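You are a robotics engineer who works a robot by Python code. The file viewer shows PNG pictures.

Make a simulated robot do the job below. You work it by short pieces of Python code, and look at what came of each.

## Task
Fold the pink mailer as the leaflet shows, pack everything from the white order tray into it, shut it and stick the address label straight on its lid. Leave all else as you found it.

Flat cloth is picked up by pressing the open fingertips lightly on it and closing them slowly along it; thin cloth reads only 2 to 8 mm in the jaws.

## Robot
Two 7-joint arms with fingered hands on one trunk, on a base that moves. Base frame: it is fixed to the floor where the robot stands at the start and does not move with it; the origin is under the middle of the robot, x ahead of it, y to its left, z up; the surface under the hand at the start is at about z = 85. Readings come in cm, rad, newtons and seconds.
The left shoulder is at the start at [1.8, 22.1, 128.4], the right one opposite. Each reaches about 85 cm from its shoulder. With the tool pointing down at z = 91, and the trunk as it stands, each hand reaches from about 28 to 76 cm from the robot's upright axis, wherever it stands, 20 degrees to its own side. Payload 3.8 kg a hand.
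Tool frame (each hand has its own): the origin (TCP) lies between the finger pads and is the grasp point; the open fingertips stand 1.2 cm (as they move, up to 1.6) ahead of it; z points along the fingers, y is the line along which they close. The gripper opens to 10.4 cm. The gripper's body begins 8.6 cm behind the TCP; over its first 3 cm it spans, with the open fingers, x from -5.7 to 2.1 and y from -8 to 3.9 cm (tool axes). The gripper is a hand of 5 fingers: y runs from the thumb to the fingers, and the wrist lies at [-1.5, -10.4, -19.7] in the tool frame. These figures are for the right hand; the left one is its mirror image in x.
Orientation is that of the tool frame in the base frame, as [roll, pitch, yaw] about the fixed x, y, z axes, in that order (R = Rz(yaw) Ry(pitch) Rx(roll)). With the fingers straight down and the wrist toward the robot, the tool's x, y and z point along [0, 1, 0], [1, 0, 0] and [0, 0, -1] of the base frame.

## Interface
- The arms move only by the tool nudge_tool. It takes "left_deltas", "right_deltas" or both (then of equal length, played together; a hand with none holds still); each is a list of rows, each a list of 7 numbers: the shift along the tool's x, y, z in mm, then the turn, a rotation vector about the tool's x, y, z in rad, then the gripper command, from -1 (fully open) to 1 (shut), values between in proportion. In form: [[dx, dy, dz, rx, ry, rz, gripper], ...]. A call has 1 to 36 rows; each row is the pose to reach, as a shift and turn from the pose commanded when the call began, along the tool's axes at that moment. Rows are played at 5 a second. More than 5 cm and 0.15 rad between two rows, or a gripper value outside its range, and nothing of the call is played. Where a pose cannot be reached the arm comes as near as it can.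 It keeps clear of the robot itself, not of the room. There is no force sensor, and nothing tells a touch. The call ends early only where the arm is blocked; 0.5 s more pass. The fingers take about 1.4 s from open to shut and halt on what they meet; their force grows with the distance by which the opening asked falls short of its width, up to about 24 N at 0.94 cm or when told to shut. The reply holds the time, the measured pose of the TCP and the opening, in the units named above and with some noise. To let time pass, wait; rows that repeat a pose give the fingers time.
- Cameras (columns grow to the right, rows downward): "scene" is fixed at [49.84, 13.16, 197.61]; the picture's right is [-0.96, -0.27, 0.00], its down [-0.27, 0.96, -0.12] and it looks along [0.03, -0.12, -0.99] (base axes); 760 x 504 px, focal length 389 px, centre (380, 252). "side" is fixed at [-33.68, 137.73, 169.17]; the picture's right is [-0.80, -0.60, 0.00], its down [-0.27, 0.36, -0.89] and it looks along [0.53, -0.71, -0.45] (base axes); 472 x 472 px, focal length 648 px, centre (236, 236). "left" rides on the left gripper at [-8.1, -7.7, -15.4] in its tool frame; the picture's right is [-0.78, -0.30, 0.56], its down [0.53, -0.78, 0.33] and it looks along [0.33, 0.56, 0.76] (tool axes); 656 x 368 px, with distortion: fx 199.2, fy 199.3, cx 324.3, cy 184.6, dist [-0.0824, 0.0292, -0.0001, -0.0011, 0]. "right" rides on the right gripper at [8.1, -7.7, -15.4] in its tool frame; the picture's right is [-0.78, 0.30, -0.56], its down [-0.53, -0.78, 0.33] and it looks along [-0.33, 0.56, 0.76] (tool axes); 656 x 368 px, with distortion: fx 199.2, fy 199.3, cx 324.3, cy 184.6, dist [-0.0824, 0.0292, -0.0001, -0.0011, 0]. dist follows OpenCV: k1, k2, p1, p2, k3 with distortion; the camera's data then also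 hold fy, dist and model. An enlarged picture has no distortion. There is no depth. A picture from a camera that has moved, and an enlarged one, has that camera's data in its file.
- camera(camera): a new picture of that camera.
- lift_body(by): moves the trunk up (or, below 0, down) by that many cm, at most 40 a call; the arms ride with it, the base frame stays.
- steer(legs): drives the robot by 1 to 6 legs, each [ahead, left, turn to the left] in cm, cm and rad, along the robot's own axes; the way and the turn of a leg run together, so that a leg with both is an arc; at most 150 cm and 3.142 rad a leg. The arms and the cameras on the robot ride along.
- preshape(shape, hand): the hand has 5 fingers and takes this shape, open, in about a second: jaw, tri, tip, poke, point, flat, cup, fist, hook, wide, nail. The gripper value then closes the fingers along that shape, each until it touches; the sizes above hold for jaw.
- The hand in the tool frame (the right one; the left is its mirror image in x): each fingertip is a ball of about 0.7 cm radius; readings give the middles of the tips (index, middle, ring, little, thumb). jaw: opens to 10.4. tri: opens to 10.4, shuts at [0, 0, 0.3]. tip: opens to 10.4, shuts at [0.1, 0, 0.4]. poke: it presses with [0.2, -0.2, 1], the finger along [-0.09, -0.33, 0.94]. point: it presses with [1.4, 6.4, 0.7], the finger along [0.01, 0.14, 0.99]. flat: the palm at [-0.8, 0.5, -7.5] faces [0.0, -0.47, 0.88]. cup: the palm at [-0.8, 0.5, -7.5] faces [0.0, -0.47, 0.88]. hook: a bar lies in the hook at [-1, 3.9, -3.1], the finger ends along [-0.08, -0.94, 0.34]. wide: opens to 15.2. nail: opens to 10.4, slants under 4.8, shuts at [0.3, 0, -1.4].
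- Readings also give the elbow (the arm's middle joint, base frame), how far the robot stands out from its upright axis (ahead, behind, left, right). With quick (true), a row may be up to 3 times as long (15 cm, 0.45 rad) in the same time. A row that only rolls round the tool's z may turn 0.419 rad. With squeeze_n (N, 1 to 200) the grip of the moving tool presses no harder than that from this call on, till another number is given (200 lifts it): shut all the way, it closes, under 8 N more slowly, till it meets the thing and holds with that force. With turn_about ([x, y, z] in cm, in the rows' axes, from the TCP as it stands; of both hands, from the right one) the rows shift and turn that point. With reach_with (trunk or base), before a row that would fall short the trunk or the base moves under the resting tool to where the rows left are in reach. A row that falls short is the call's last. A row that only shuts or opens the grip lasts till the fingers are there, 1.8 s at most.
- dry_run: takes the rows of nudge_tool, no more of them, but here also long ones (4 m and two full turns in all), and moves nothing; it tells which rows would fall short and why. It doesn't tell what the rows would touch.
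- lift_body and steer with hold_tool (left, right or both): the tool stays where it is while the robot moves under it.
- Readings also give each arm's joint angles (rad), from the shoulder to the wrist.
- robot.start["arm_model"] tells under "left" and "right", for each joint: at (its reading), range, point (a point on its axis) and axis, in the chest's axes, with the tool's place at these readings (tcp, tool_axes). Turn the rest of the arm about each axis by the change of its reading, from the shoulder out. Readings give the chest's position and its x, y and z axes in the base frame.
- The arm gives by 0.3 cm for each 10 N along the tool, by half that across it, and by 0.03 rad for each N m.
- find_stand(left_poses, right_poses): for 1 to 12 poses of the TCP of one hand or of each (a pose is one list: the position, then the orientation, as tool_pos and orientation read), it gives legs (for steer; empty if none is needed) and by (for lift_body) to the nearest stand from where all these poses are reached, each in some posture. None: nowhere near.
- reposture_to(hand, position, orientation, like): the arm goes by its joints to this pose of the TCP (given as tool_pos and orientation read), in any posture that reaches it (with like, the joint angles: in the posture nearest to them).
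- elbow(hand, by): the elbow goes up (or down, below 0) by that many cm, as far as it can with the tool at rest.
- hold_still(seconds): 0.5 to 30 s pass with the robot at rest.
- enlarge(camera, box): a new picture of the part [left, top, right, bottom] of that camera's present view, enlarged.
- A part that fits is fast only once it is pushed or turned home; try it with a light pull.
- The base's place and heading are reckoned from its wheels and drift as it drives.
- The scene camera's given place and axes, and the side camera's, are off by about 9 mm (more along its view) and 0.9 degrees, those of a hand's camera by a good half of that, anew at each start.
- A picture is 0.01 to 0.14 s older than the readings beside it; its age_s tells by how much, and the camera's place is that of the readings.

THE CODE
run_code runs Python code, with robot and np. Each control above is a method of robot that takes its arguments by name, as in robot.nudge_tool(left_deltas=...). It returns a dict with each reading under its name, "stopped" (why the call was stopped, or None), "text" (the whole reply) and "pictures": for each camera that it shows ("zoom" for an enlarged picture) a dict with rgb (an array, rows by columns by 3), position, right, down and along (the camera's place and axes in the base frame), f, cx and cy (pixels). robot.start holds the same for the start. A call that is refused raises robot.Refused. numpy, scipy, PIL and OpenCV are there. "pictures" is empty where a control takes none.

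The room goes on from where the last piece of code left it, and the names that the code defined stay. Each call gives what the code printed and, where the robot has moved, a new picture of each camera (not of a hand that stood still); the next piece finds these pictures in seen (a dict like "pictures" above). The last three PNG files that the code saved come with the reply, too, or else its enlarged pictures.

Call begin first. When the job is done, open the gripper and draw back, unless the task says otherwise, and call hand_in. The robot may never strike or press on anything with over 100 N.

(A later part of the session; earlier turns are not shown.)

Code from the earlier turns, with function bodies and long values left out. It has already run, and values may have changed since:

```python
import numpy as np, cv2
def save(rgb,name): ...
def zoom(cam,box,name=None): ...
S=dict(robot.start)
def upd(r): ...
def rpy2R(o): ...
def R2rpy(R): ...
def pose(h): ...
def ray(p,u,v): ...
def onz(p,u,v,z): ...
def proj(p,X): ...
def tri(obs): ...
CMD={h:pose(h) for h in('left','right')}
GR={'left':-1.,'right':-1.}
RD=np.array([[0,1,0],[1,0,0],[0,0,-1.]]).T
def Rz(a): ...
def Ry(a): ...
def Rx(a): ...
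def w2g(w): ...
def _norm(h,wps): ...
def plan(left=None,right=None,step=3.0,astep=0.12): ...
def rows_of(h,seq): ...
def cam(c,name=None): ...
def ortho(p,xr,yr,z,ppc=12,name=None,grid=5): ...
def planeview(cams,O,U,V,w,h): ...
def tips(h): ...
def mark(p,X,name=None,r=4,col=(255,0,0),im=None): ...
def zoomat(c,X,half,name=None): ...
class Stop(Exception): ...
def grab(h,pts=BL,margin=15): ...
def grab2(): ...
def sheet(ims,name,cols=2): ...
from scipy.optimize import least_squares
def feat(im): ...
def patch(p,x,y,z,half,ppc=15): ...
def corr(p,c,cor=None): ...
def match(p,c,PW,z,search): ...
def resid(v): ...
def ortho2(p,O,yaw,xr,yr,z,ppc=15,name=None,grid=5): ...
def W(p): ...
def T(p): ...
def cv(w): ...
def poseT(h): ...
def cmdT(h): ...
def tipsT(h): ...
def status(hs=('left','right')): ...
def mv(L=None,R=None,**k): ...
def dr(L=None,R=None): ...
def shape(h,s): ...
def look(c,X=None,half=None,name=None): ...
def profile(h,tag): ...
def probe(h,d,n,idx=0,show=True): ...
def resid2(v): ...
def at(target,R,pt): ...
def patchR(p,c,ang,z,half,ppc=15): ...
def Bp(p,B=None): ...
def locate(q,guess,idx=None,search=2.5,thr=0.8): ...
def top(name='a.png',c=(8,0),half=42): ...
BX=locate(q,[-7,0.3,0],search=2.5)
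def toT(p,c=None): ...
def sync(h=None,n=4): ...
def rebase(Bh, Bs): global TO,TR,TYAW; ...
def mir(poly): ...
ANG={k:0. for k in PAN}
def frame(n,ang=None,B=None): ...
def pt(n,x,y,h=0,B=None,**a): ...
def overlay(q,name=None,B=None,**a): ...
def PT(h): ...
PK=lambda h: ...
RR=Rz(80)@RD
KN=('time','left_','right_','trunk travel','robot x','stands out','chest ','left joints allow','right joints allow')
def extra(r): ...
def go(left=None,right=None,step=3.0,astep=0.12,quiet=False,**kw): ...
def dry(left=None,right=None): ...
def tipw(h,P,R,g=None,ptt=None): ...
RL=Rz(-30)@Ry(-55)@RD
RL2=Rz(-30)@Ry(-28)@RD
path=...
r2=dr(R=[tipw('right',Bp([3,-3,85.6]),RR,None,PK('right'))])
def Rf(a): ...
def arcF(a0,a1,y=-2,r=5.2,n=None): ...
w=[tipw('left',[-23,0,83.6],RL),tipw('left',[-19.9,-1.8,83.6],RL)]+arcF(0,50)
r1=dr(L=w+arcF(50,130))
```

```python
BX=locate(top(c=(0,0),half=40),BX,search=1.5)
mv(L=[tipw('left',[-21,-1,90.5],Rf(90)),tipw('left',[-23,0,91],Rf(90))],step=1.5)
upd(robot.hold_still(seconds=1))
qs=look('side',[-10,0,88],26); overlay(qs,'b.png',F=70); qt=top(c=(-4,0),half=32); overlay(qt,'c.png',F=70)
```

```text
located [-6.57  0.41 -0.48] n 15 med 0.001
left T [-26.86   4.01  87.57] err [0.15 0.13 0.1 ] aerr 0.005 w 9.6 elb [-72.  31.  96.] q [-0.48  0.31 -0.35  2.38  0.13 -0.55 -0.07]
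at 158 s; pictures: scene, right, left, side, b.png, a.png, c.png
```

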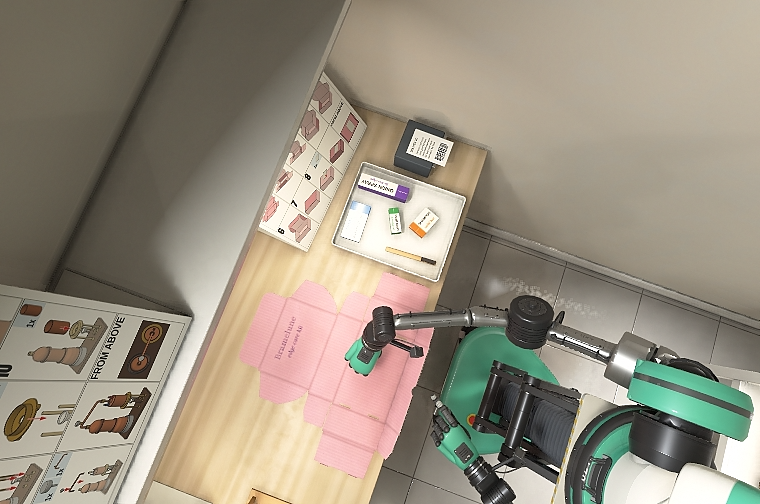

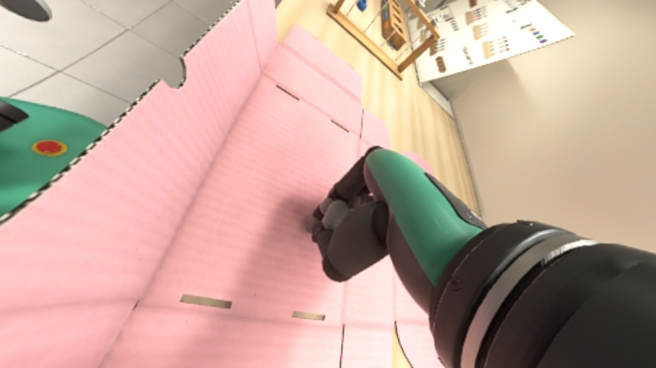

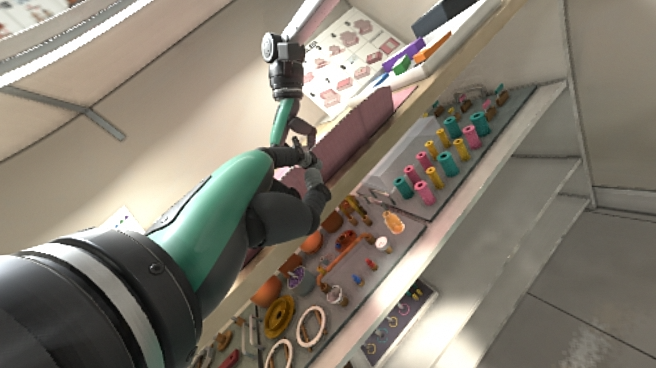

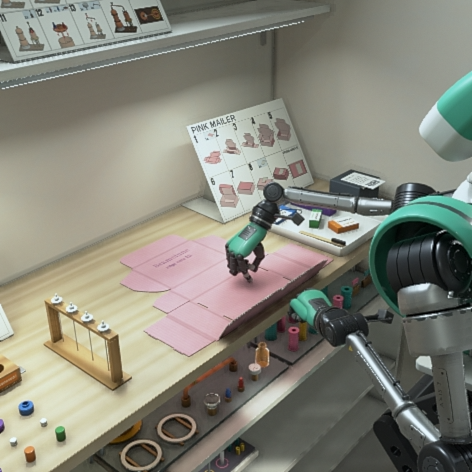

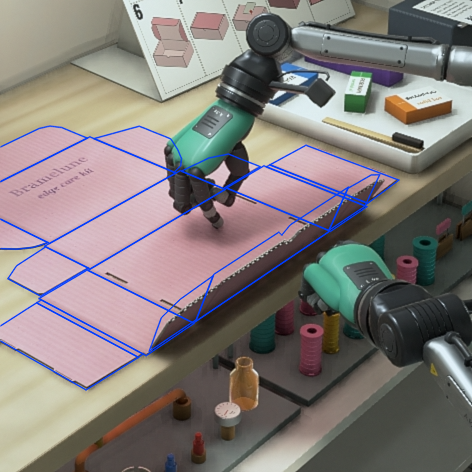

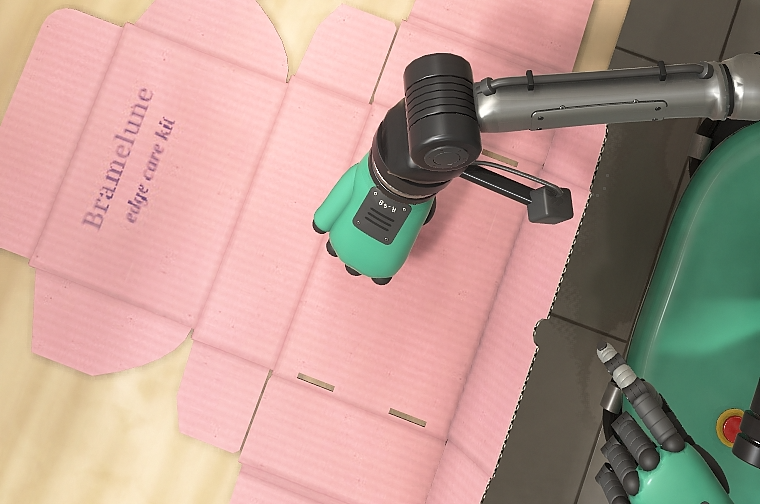

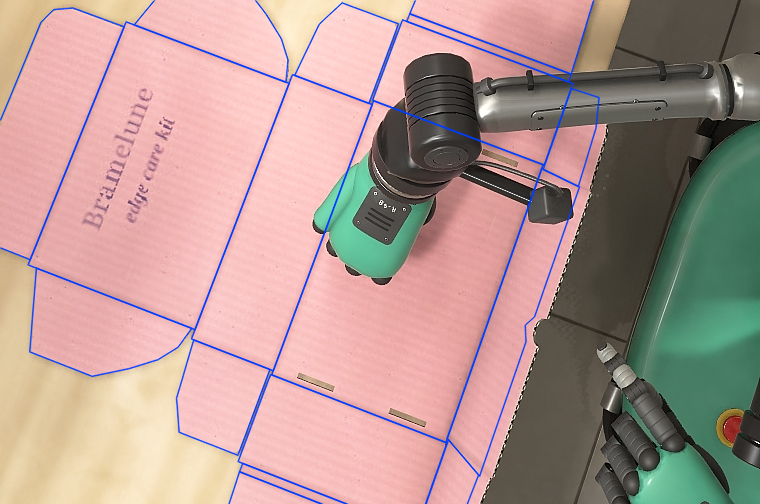

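```python
def fitang(obs,keys,fitB=False,verbose=True):
    # obs: (q,panel,x,y,u,v)
    global BX
    def f(a):
        B=a[len(keys):] if fitB else BX
        return np.concatenate([proj(q,pt(n,x,y,0,B,**dict(zip(keys,a))))[0]-[u,v_] for q,n,x,y,u,v_ in obs])
    s=least_squares(f,np.r_[[ANG[k] for k in keys],BX if fitB else []])
    for k,a in zip(keys,s.x): ANG[k]=float(a)
    if fitB: BX=s.x[len(keys):]
    print({k:round(ANG[k],1) for k in keys},BX,'res',s.fun.round(1))
ANG['F']=60; fitang([(qt,'F',-15,1,536,346)],['F'])
mv(L=arcF(55,138),step=1.2); upd(robot.hold_still(seconds=1))
ANG['F']=138; overlay(top(name=None,c=(-4,0),half=32),'a.png')
mv(L=arcF(130,85)+[tipw('left',[-21,-1,90.5],Rf(90))],step=1.5)
upd(robot.hold_still(seconds=1))
BX=locate(top(name=None,c=(0,0),half=40),BX,search=1.5); ANG['F']=90
qs=look('side',[-10,0,88],26); overlay(qs,'b.png'); qt=top(name=None,c=(-4,0),half=32); overlay(qt,'c.png')
```

```text
{'F': 61.8} [-6.57  0.41 -0.48] res [ 0.4 -1.6]
left T [-15.39   2.63  86.43] err [-0.06  0.11  0.07] aerr 0.007 w 0.0 elb [-58.  27.  93.] q [ 0.02  0.23 -0.39  2.04  0.24 -0.81 -0.05]
left T [-25.17   2.83  86.82] err [-0.16 -0.05 -0.15] aerr 0.006 w 0.0 elb [-70.  29.  95.] q [-0.4   0.27 -0.38  2.31  0.12 -0.57 -0.08]
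too few 0
at 167 s; pictures: scene, left, side, a.png, b.png, c.png
```

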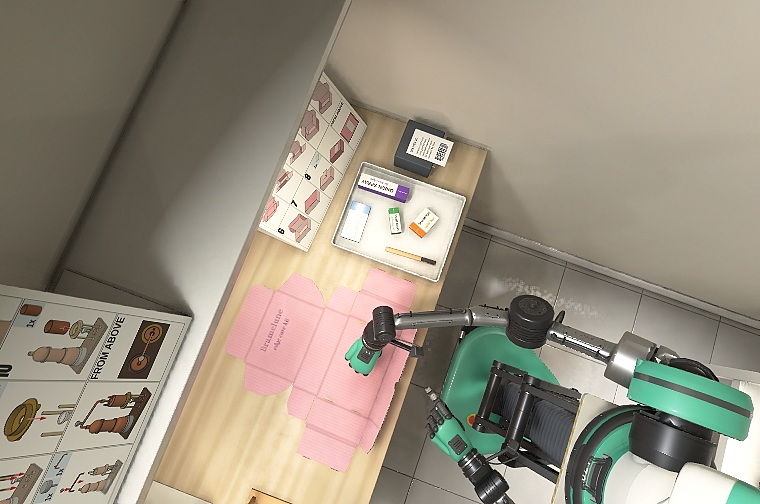

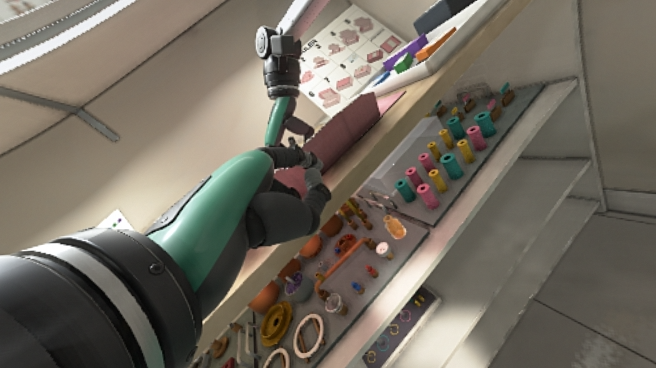

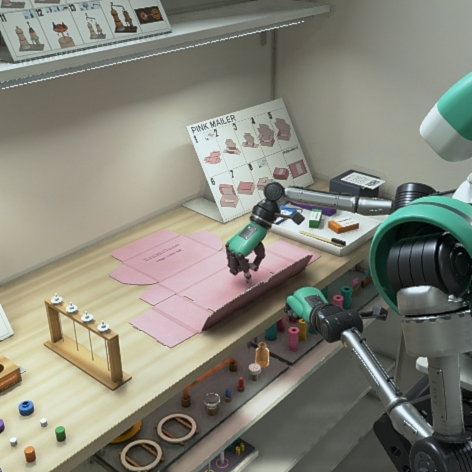

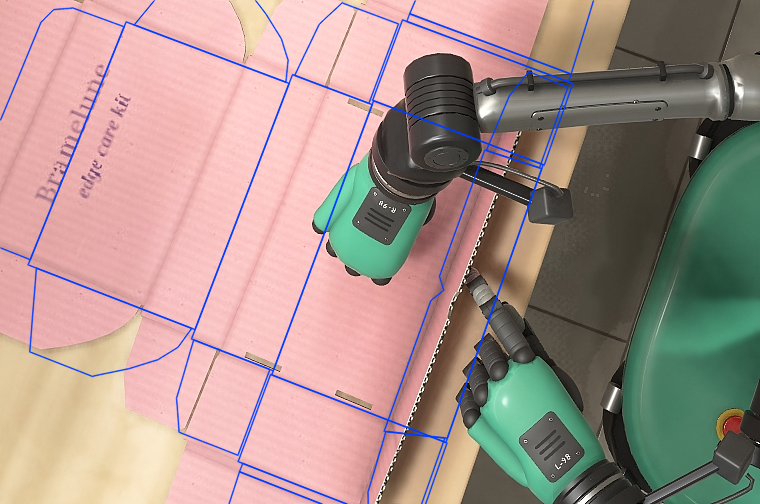

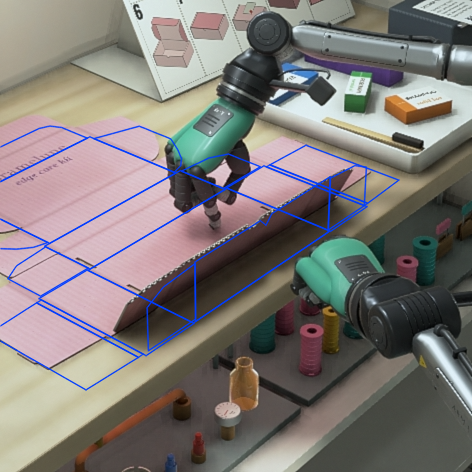

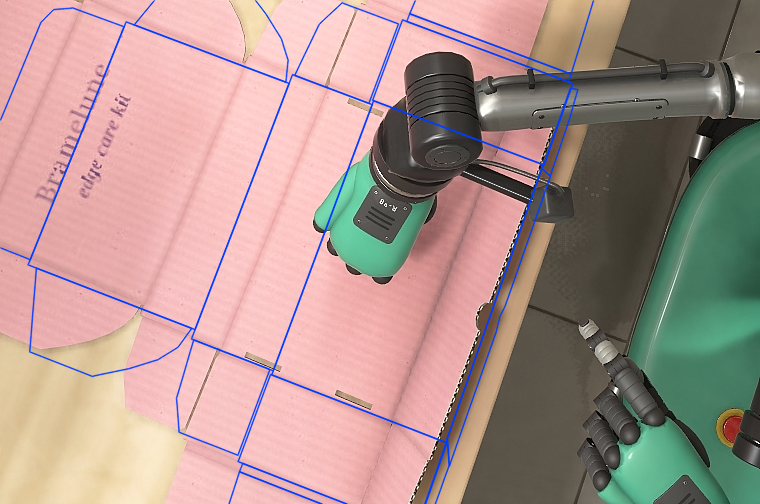

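```python
BX=locate(top(name=None,c=(0,0),half=40),[-2.3,0.3,-1],search=2.5)
ANG['F']=60; fitang([(qt,'F',-15,1,477,329)],['F'])
E=[]
for i in range(5):
    upd(robot.hold_still(seconds=0.5)); E.append(poseT('right')[0]-cmdT('right')[0])
print(np.mean(E,0),tipsT('right')[0],S['right_fingertips'][0]); status()
```

```text
located [-2.15  0.5  -2.02] n 17 med 0.008
{'F': 64.9} [-2.15  0.5  -2.02] res [ 0.3 -1. ]
[-0.   -0.23  0.37] [-3.78 -2.87 86.06] [0.16, 0.19, 0.39]
left T [-25.19   2.82  86.83] err [-0.18 -0.07 -0.14] aerr 0.005 w 0.0 elb [-70.  29.  94.] q [-0.4   0.27 -0.38  2.31  0.12 -0.57 -0.08]
right T [-3.66 -3.09 86.45] err [ 0.01 -0.26  0.5 ] aerr 0.005 w 0.0 elb [-35. -25. 107.] q [ 1.07  0.16 -0.79  0.86  1.26 -1.26 -1.04]
at 169 s; pictures: scene, side, 303_zoom.png
```

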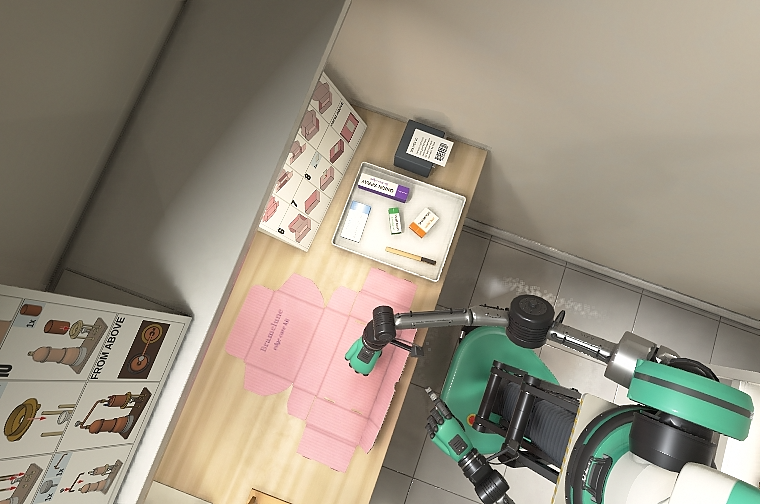

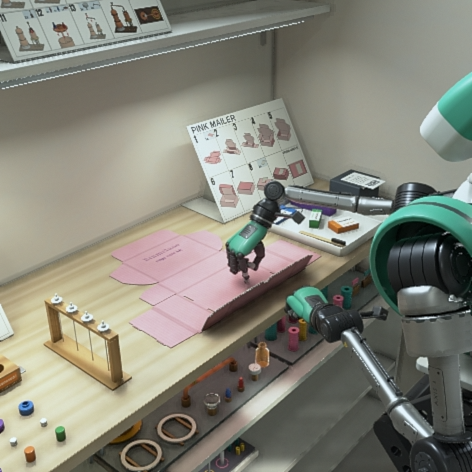

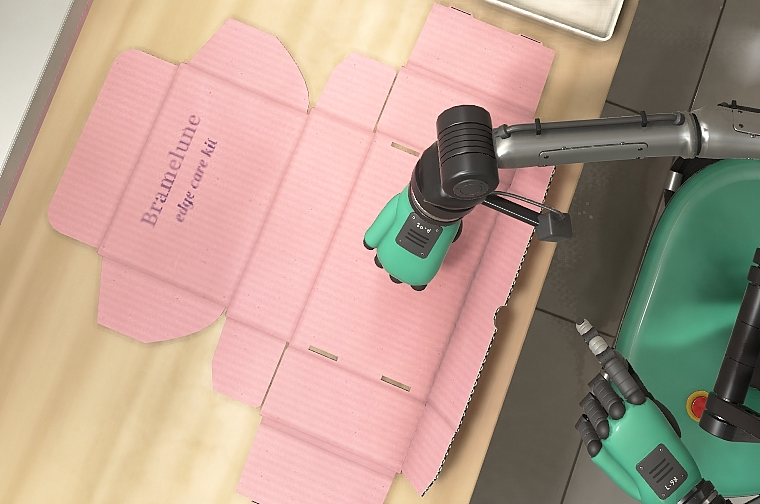

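```python
p,_=cmdT('right'); mv(R=[(p+[0,0,1.5],None),tipw('right',Bp([2.5,-3,87]),RR,None,PK('right')),tipw('right',Bp([2.5,-3,85.2]),RR,None,PK('right'))],step=1.5)
def track(search=2.0):
    global BX
    BX=locate(top(name=None,c=(BX[0]+4,0),half=40),BX,search=search)
mv(L=arcF(50,95,y=-3,r=6.3),step=1.5); track()
for a0,a1 in((100,110),(115,122),(128,135)):
    mv(L=arcF(a0,a1,y=-3,r=6.3),step=1.0); track()
ANG['F']=135; overlay(top(name=None,c=(-4,0),half=32),'a.png'); overlay(look('side',[-6,0,88],26),'b.png')
```

```text
NOTE ['right hand out of reach, approached as far as the arm can: row 4 (row 4: the arm is stretched; short by 0.3 cm and 0.0 rad)']
STOPPED: None
right T [ 0.1  -2.75 87.44] err [-0.36 -0.12  1.94] aerr 0.005 w 0.0 elb [-32. -18. 114.] q [ 1.33 -0.08 -0.75  0.21  1.33 -1.22 -1.35]
Traceback (most recent call last):
  File "code37", line 2, in <module>
    p,_=cmdT('right'); mv(R=[(p+[0,0,1.5],None),tipw('right',Bp([2.5,-3,87]),RR,None,PK('right')),tipw('right',Bp([2.5,-3,85.2]),RR,None,PK('right'))],step=1.5)
                       ~~^^^^^^^^^^^^^^^^^^^^^^^^^^^^^^^^^^^^^^^^^^^^^^^^^^^^^^^^^^^^^^^^^^^^^^^^^^^^^^^^^^^^^^^^^^^^^^^^^^^^^^^^^^^^^^^^^^^^^^^^^^^^^^^^^^^^^^^
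  File "code14", line 19, in mv
    def mv(L=None,R=None,**k): go(left=cv(L),right=cv(R),**k)
                               ~~^^^^^^^^^^^^^^^^^^^^^^^^^^^^
  File "code31", line 20, in go
    raise Stop('stopped')
Stop: stopped
at 171 s; pictures: scene, right, side
```

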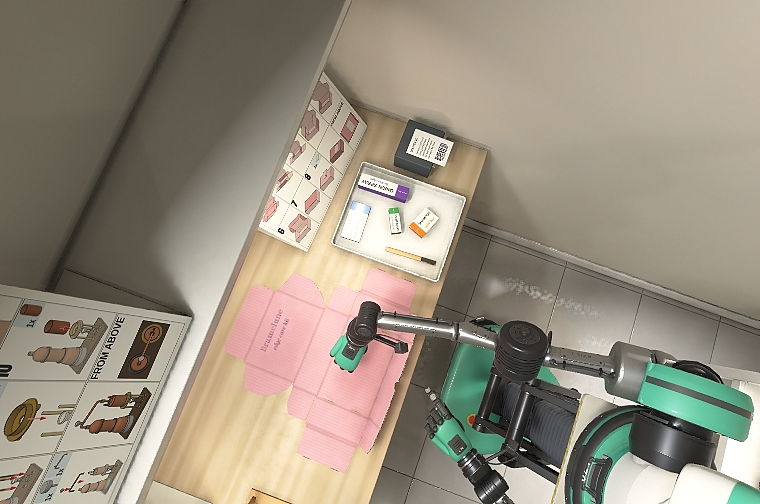

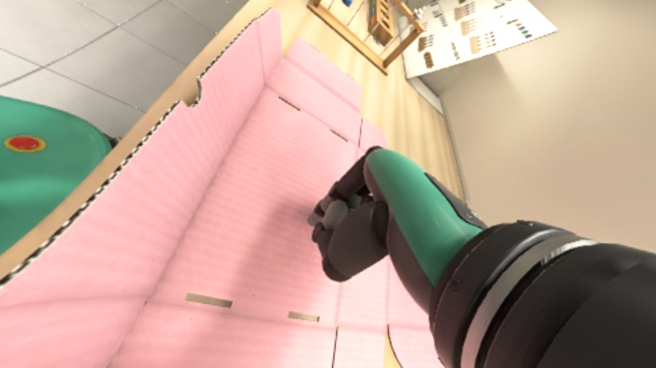

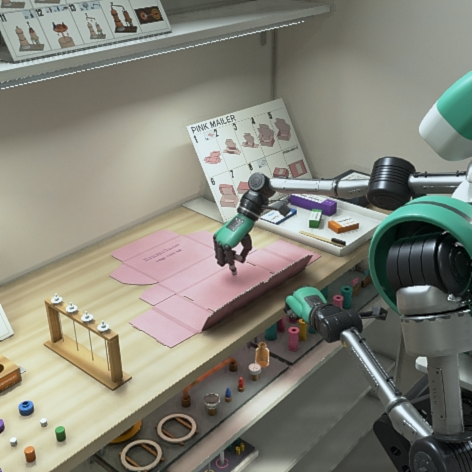

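```python
def shoulder(h):
    C=np.array(S['chest axes']).T; return T(np.array(S['chest position'])+C@[3.97,22.11 if h=='left' else -22.11,0])
def reach(h,w):
    if isinstance(w,tuple): w=[w]
    return np.array([np.linalg.norm(np.array(a[0])+a[1]@[(-1.5 if h=='right' else 1.5),-10.4,-19.7]-shoulder(h)) for a in w]).round(1)
print(shoulder('right'),reach('right',poseT('right')),reach('left',poseT('left')))
mv(R=([-6,-4,95],Rz(62)@RD))
r=upd(robot.steer(legs=[[6,0,0]])); print(r['stopped'],extra(r)); sync(); status()
RR=Rz(65)@RD
print(reach('right',tipw('right',Bp([2.5,-3,85.2]),RR,None,PK('right'))),reach('left',arcF(50,135,y=-3,r=6.3)))
Bh=locate([look('right',[0,0,85],26,'b.png')],BX,search=1.5); track()
```

```text
[-60.36 -22.11 121.14] [62.3] [30.7]
right T [-5.74 -4.06 95.02] err [ 0.26 -0.06  0.02] aerr 0.004 w 0.0 elb [-36. -31. 106.] q [ 1.03  0.37 -0.79  1.37  1.14 -1.3  -0.44]
None []
left T [-19.07   2.94  86.88] err [ 0.  0. -0.] aerr 0.000 w 0.0 elb [-64.  29.  94.] q [-0.4   0.27 -0.38  2.32  0.12 -0.57 -0.08]
right T [-0.01 -4.   95.04] err [-0.    0.05  0.02] aerr 0.000 w 0.0 elb [-30. -31. 106.] q [ 1.03  0.37 -0.79  1.37  1.14 -1.3  -0.44]
[55.] [34.8 34.  33.4 33.  32.9 33.1 33.6 34.2 34.9 35.6 36.4]
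located [-1.91  0.83 -1.66] n 9 med 0.068
Traceback (most recent call last):
  File "code38", line 12, in <module>
    Bh=locate([look('right',[0,0,85],26,'b.png')],BX,search=1.5); track()
                                                                  ^^^^^
NameError: name 'track' is not defined
at 177 s; pictures: scene, right, left, side, b.png
```

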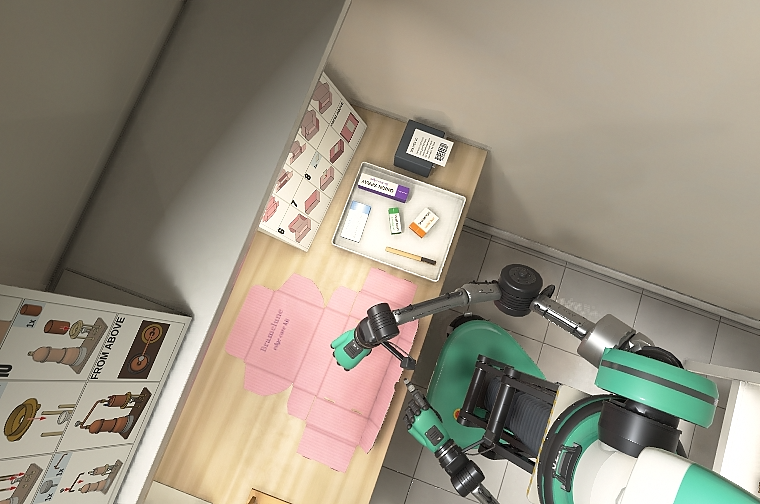

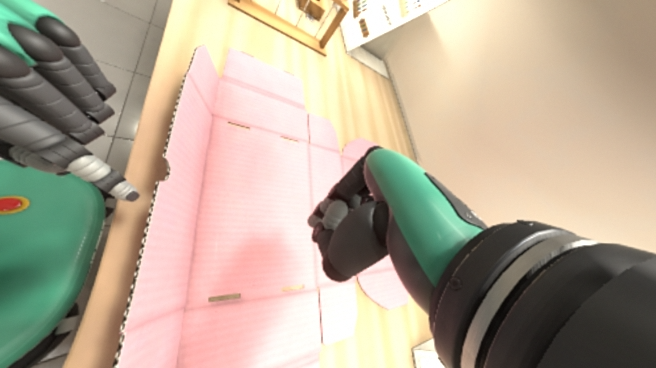

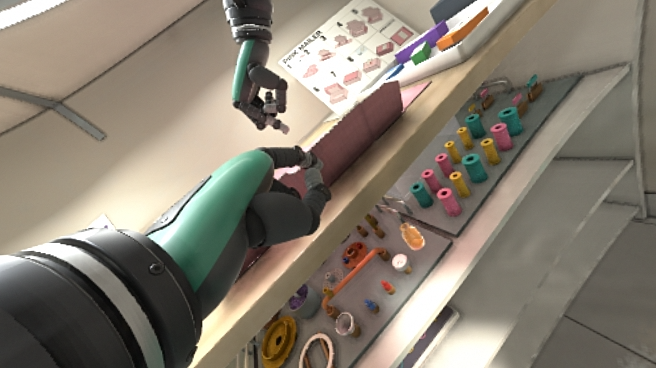

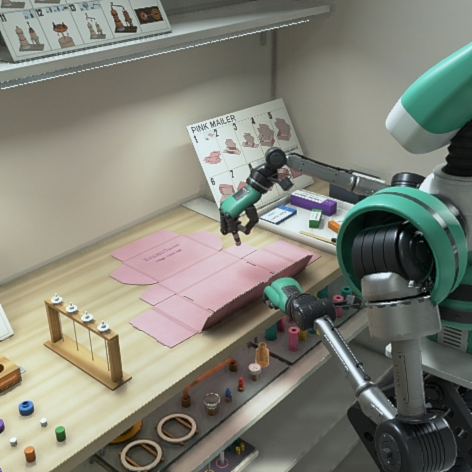

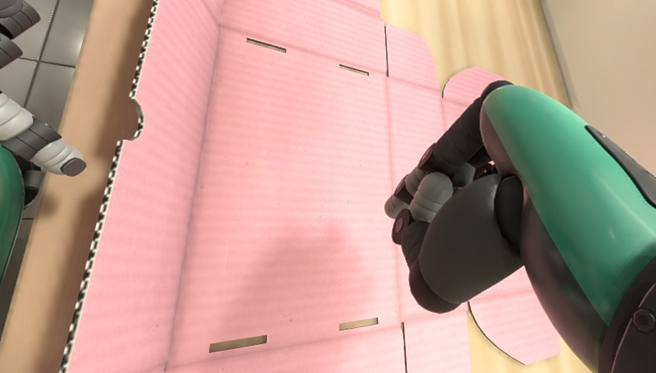

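```python
def track(search=2.0):
    global BX
    BX=locate(top(name=None,c=(BX[0]+4,0),half=40),BX,search=search)
track()
mv(R=[tipw('right',Bp([2.5,-3,87]),RR,None,PK('right')),tipw('right',Bp([2.5,-3,85.25]),RR,None,PK('right'))],step=1.5)
mv(L=arcF(50,95,y=-3,r=6.3),step=1.5); track()
for a0,a1 in((100,110),(115,122),(128,135)):
    mv(L=arcF(a0,a1,y=-3,r=6.3),step=1.0); track()
ANG['F']=135; overlay(top(name=None,c=(-4,0),half=32),'a.png'); overlay(look('side',[-6,0,88],26),'b.png')
```

```text
located [-2.16  0.51 -2.05] n 16 med 0.002
right T [ 0.65 -2.5  86.17] err [0.22 0.17 0.62] aerr 0.013 w 0.0 elb [-31. -29. 104.] q [ 0.95  0.29 -0.83  1.19  1.12 -1.14 -0.62]
left T [-14.53   1.5   88.14] err [-0.23 -0.2   0.13] aerr 0.003 w 9.6 elb [-59.  27.  93.] q [-0.2   0.22 -0.39  2.22  0.15 -0.68 -0.07]
located [-2.16  0.5  -2.03] n 15 med 0.0
left T [-12.86   1.58  88.21] err [-0.11 -0.11  0.14] aerr 0.009 w 0.0 elb [-56.  27.  92.] q [-0.12  0.22 -0.4   2.18  0.17 -0.74 -0.04]
located [-2.09  0.52 -2.02] n 15 med 0.004
left T [-11.76   1.68  88.08] err [-0.25 -0.04  0.26] aerr 0.006 w 0.0 elb [-55.  27.  92.] q [-0.07  0.21 -0.4   2.14  0.18 -0.79 -0.04]
located [-2.1   0.52 -2.03] n 14 med 0.0
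left T [-10.59   1.57  87.48] err [-0.22 -0.15  0.21] aerr 0.011 w 9.61 elb [-53.  27.  92.] q [-0.02  0.2  -0.4   2.1   0.19 -0.82 -0.04]
located [-2.1   0.52 -2.02] n 14 med 0.0
at 184 s; pictures: scene, right, left, side, a.png, b.png
```

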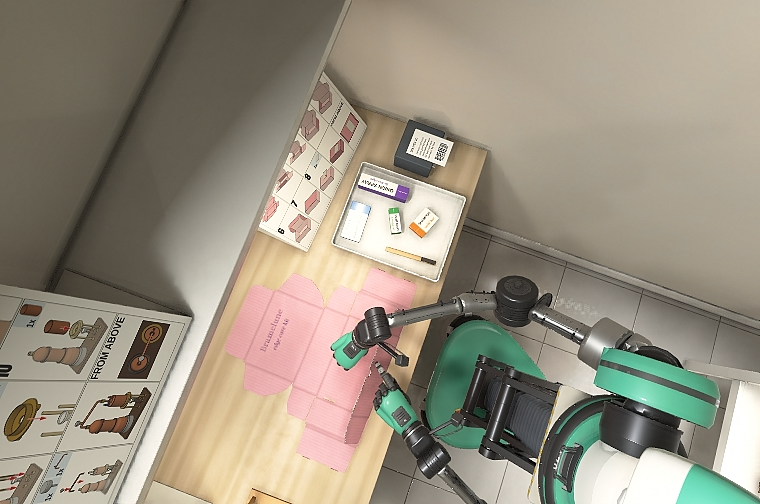

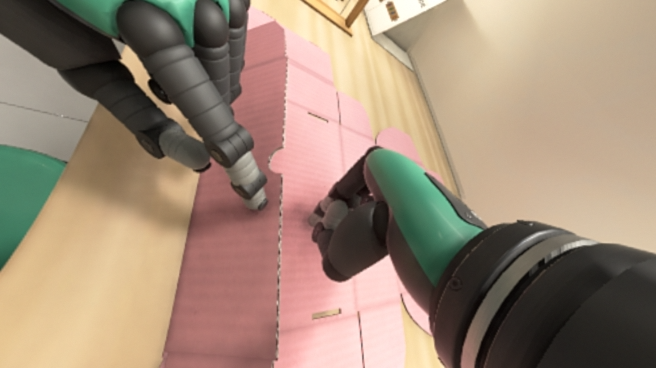

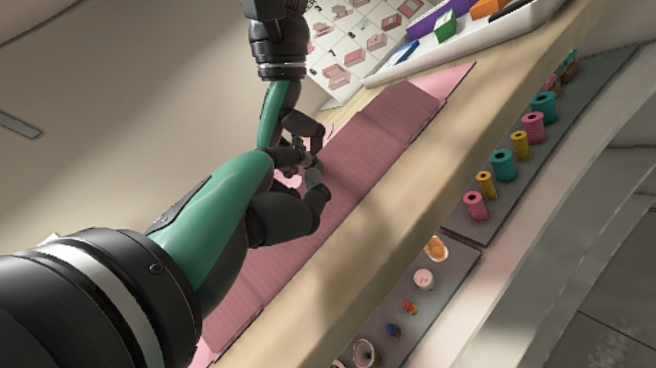

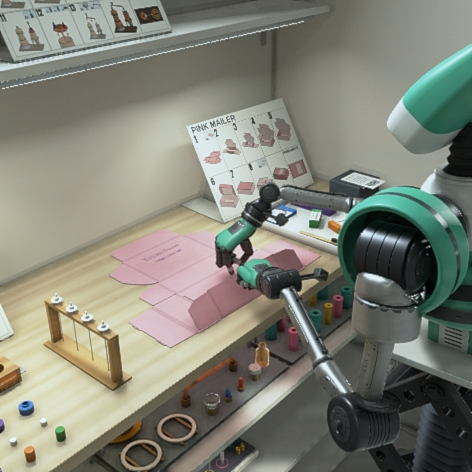

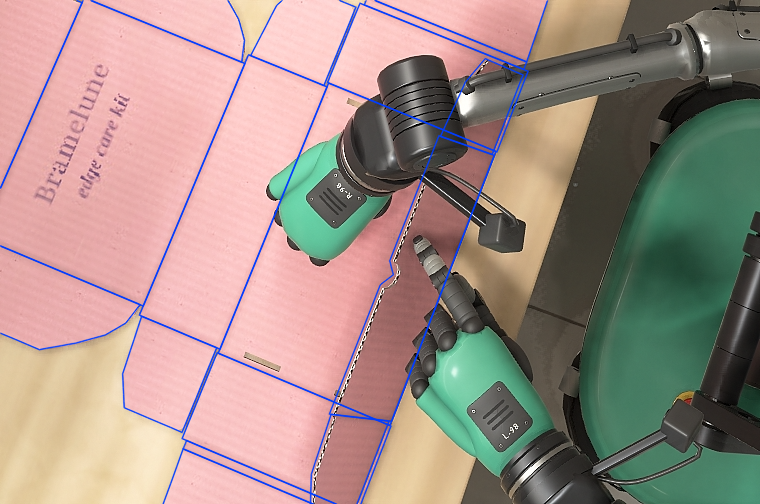

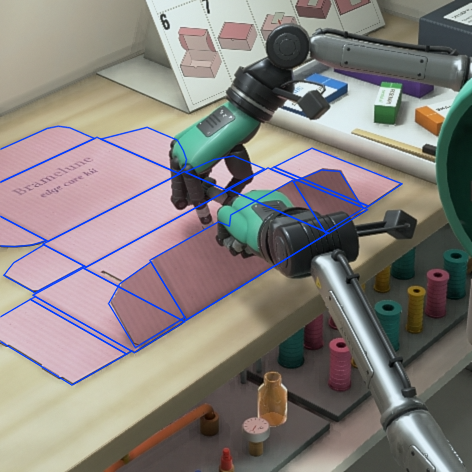

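```python
mv(L=arcF(128,70,y=-3,r=6.3),step=1.5); upd(robot.hold_still(seconds=1)); track()
ANG['F']=90; qt=top(name=None,c=(-4,0),half=24); overlay(qt,'a.png'); qs=look('side',[-8,8,88],16); overlay(qs,'b.png'); qr=look('right'); overlay(qr,'c.png')
```

```text
left T [-16.45   1.6   86.86] err [ 0.12 -0.02  0.1 ] aerr 0.006 w 0.0 elb [-62.  29.  94.] q [-0.32  0.27 -0.41  2.21  0.12 -0.44 -0.05]
located [-2.1   0.51 -2.01] n 15 med 0.0
at 188 s; pictures: scene, left, side, a.png, b.png, c.png
```

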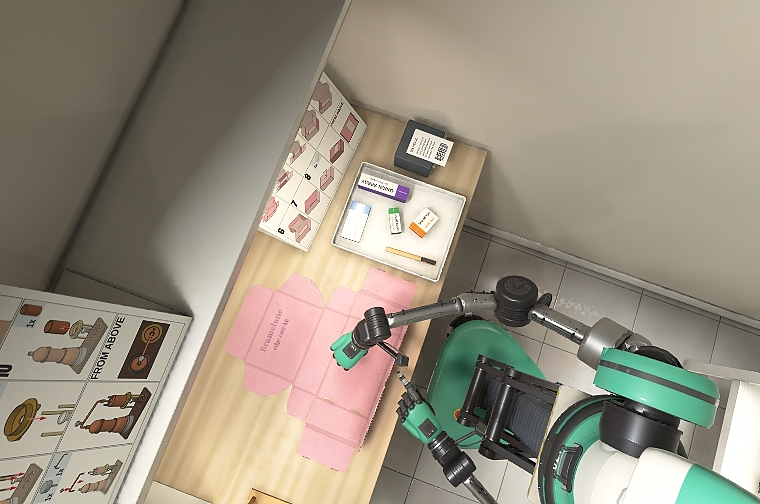

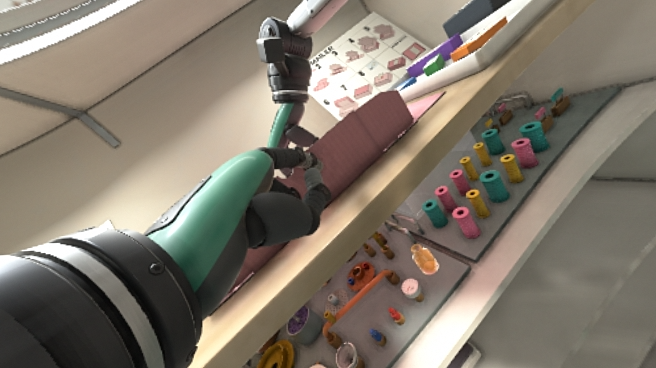

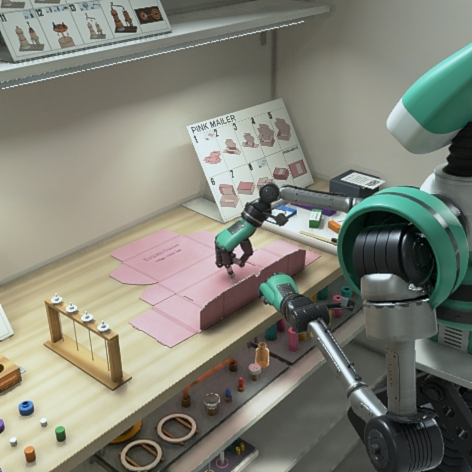

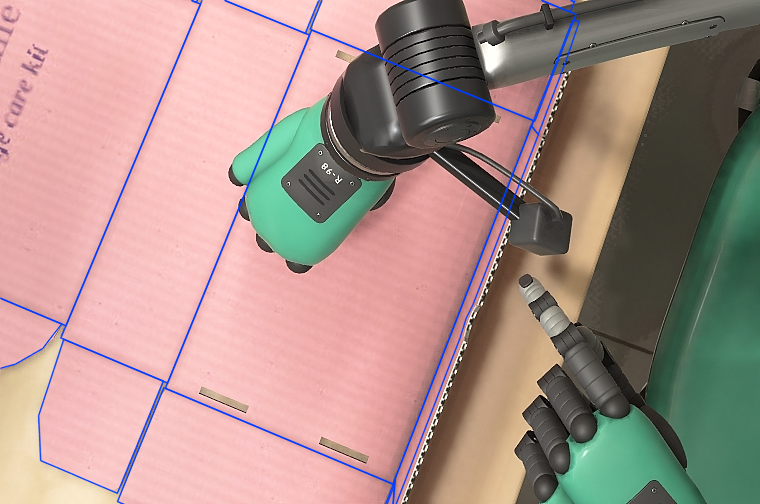

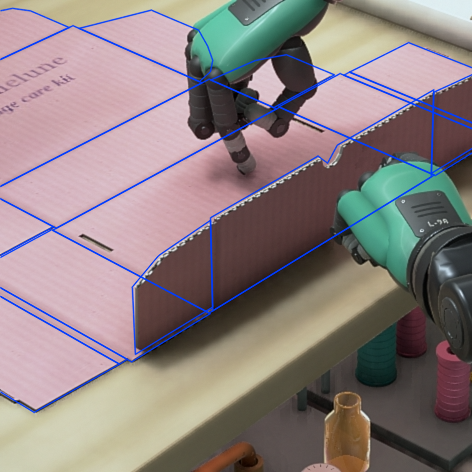

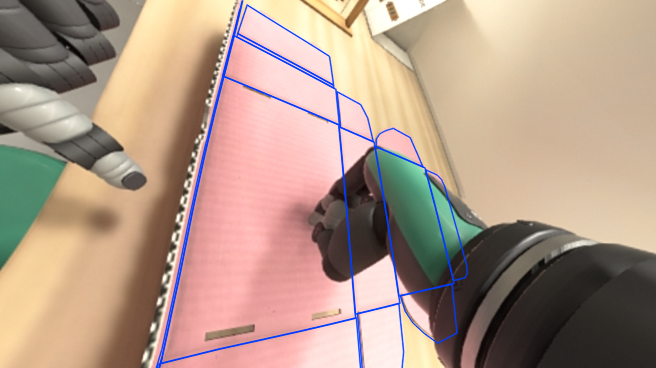

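```python
ANG['F']=86.5
p,_=cmdT('right'); mv(R=[(p+[0,0,10],None),([-4,-16,106],Rz(10)@RD)],L=[(None,None),([-18,14,98],Rz(-20)@Ry(-15)@RD)],quiet=True)
mv(L=([-4,24,106],Rz(0)@RD),quiet=True)
ql=look('left'); qr=look('right'); qs=look('side',[2,42,92],22,'a.png'); qc=look('scene')
ortho(ql,(-20,40),(20,70),85,14,'b.png'); 
qt=look('scene',[4,-48,85],42); ortho(qt,(-20,36),(-78,-20),85,15,'c.png')
```

```text
NOTE ['left hand out of reach, approached as far as the arm can: row 10 (row 10: joint 4 at its end (1 is at the shoulder); short by 2.0 cm and 0.052 rad)']
STOPPED: None
left T [-17.14   9.36  93.87] err [ 0.86 -4.64 -4.13] aerr 0.160 w 0.0 elb [-60.  30.  93.] q [-0.24  0.31 -0.22  2.51  0.21 -1.06  0.05]
right T [ -2.89 -12.66 103.48] err [ 1.11  3.34 -2.52] aerr 0.243 w 0.0 elb [-33. -38. 107.] q [ 0.99  0.61 -0.67  1.83  0.86 -1.5   0.35]
Traceback (most recent call last):
  File "code41", line 3, in <module>
    p,_=cmdT('right'); mv(R=[(p+[0,0,10],None),([-4,-16,106],Rz(10)@RD)],L=[(None,None),([-18,14,98],Rz(-20)@Ry(-15)@RD)],quiet=True)
                       ~~^^^^^^^^^^^^^^^^^^^^^^^^^^^^^^^^^^^^^^^^^^^^^^^^^^^^^^^^^^^^^^^^^^^^^^^^^^^^^^^^^^^^^^^^^^^^^^^^^^^^^^^^^^^^
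  File "code14", line 19, in mv
    def mv(L=None,R=None,**k): go(left=cv(L),right=cv(R),**k)
                               ~~^^^^^^^^^^^^^^^^^^^^^^^^^^^^
  File "code31", line 20, in go
    raise Stop('stopped')
Stop: stopped
at 191 s; pictures: scene, right, left, side
```

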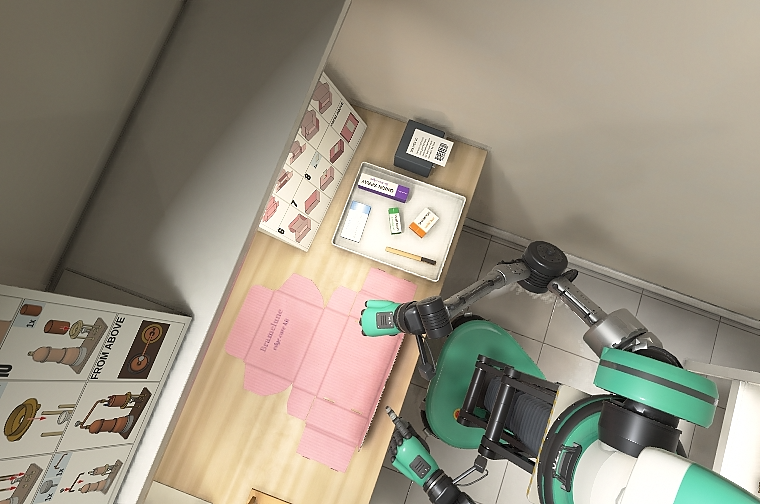

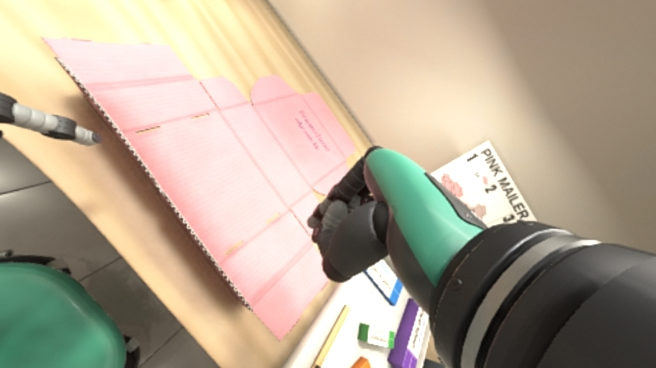

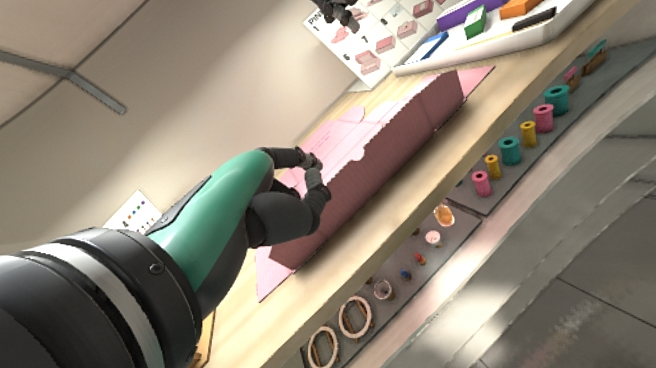

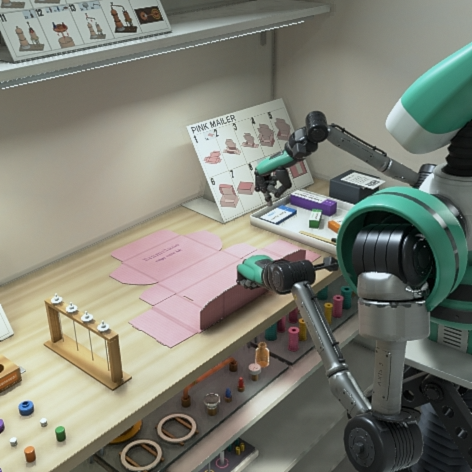

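```python
def go(left=None,right=None,step=3.0,astep=0.12,quiet=False,check=True,**kw):
    out=plan(left,right,step,astep); n=len(next(iter(out.values())))
    for i in range(0,n,36):
        args={h+'_deltas':rows_of(h,s[i:i+36]) for h,s in out.items()}
        if check and 'reach_with' not in kw:
            t=robot.dry_run(**args)['text']
            if 'every row is in reach' not in t:
                print('DRY(%d/%d):'%(i,n),[l for l in t.split('\n') if 'fingertips' not in l]); raise Stop('not moved')
        r=upd(robot.nudge_tool(**args,**kw))
        for h,s in out.items():
            last=s[i:i+36][-1]; CMD[h]=(last[0],last[1]); GR[h]=last[2]
        ex=extra(r)
        if ex: print('NOTE',ex)
        if r['stopped'] or any('short' in e for e in ex):
            print('STOPPED:',r['stopped']); status(list(out))
            for h in (('left','right') if r['stopped'] else out): CMD[h]=pose(h)
            raise Stop('stopped')
    if not quiet: status(list(out))
sync()
mv(L=[([-13,12,99],Rz(-20)@Ry(-10)@RD),([-2,24,106],RD)],R=[([-2,-16,106],Rz(10)@RD)],quiet=True)
ql=look('left'); qr=look('right'); qs=look('side',[2,42,92],22,'a.png'); qc=look('scene')
ortho(ql,(-20,40),(20,70),85,14,'b.png'); 
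qt=look('scene',[4,-48,85],42); ortho(qt,(-20,36),(-78,-20),85,15,'c.png')
```

```text
at 195 s; pictures: scene, right, left, side, a.png, b.png, c.png
```

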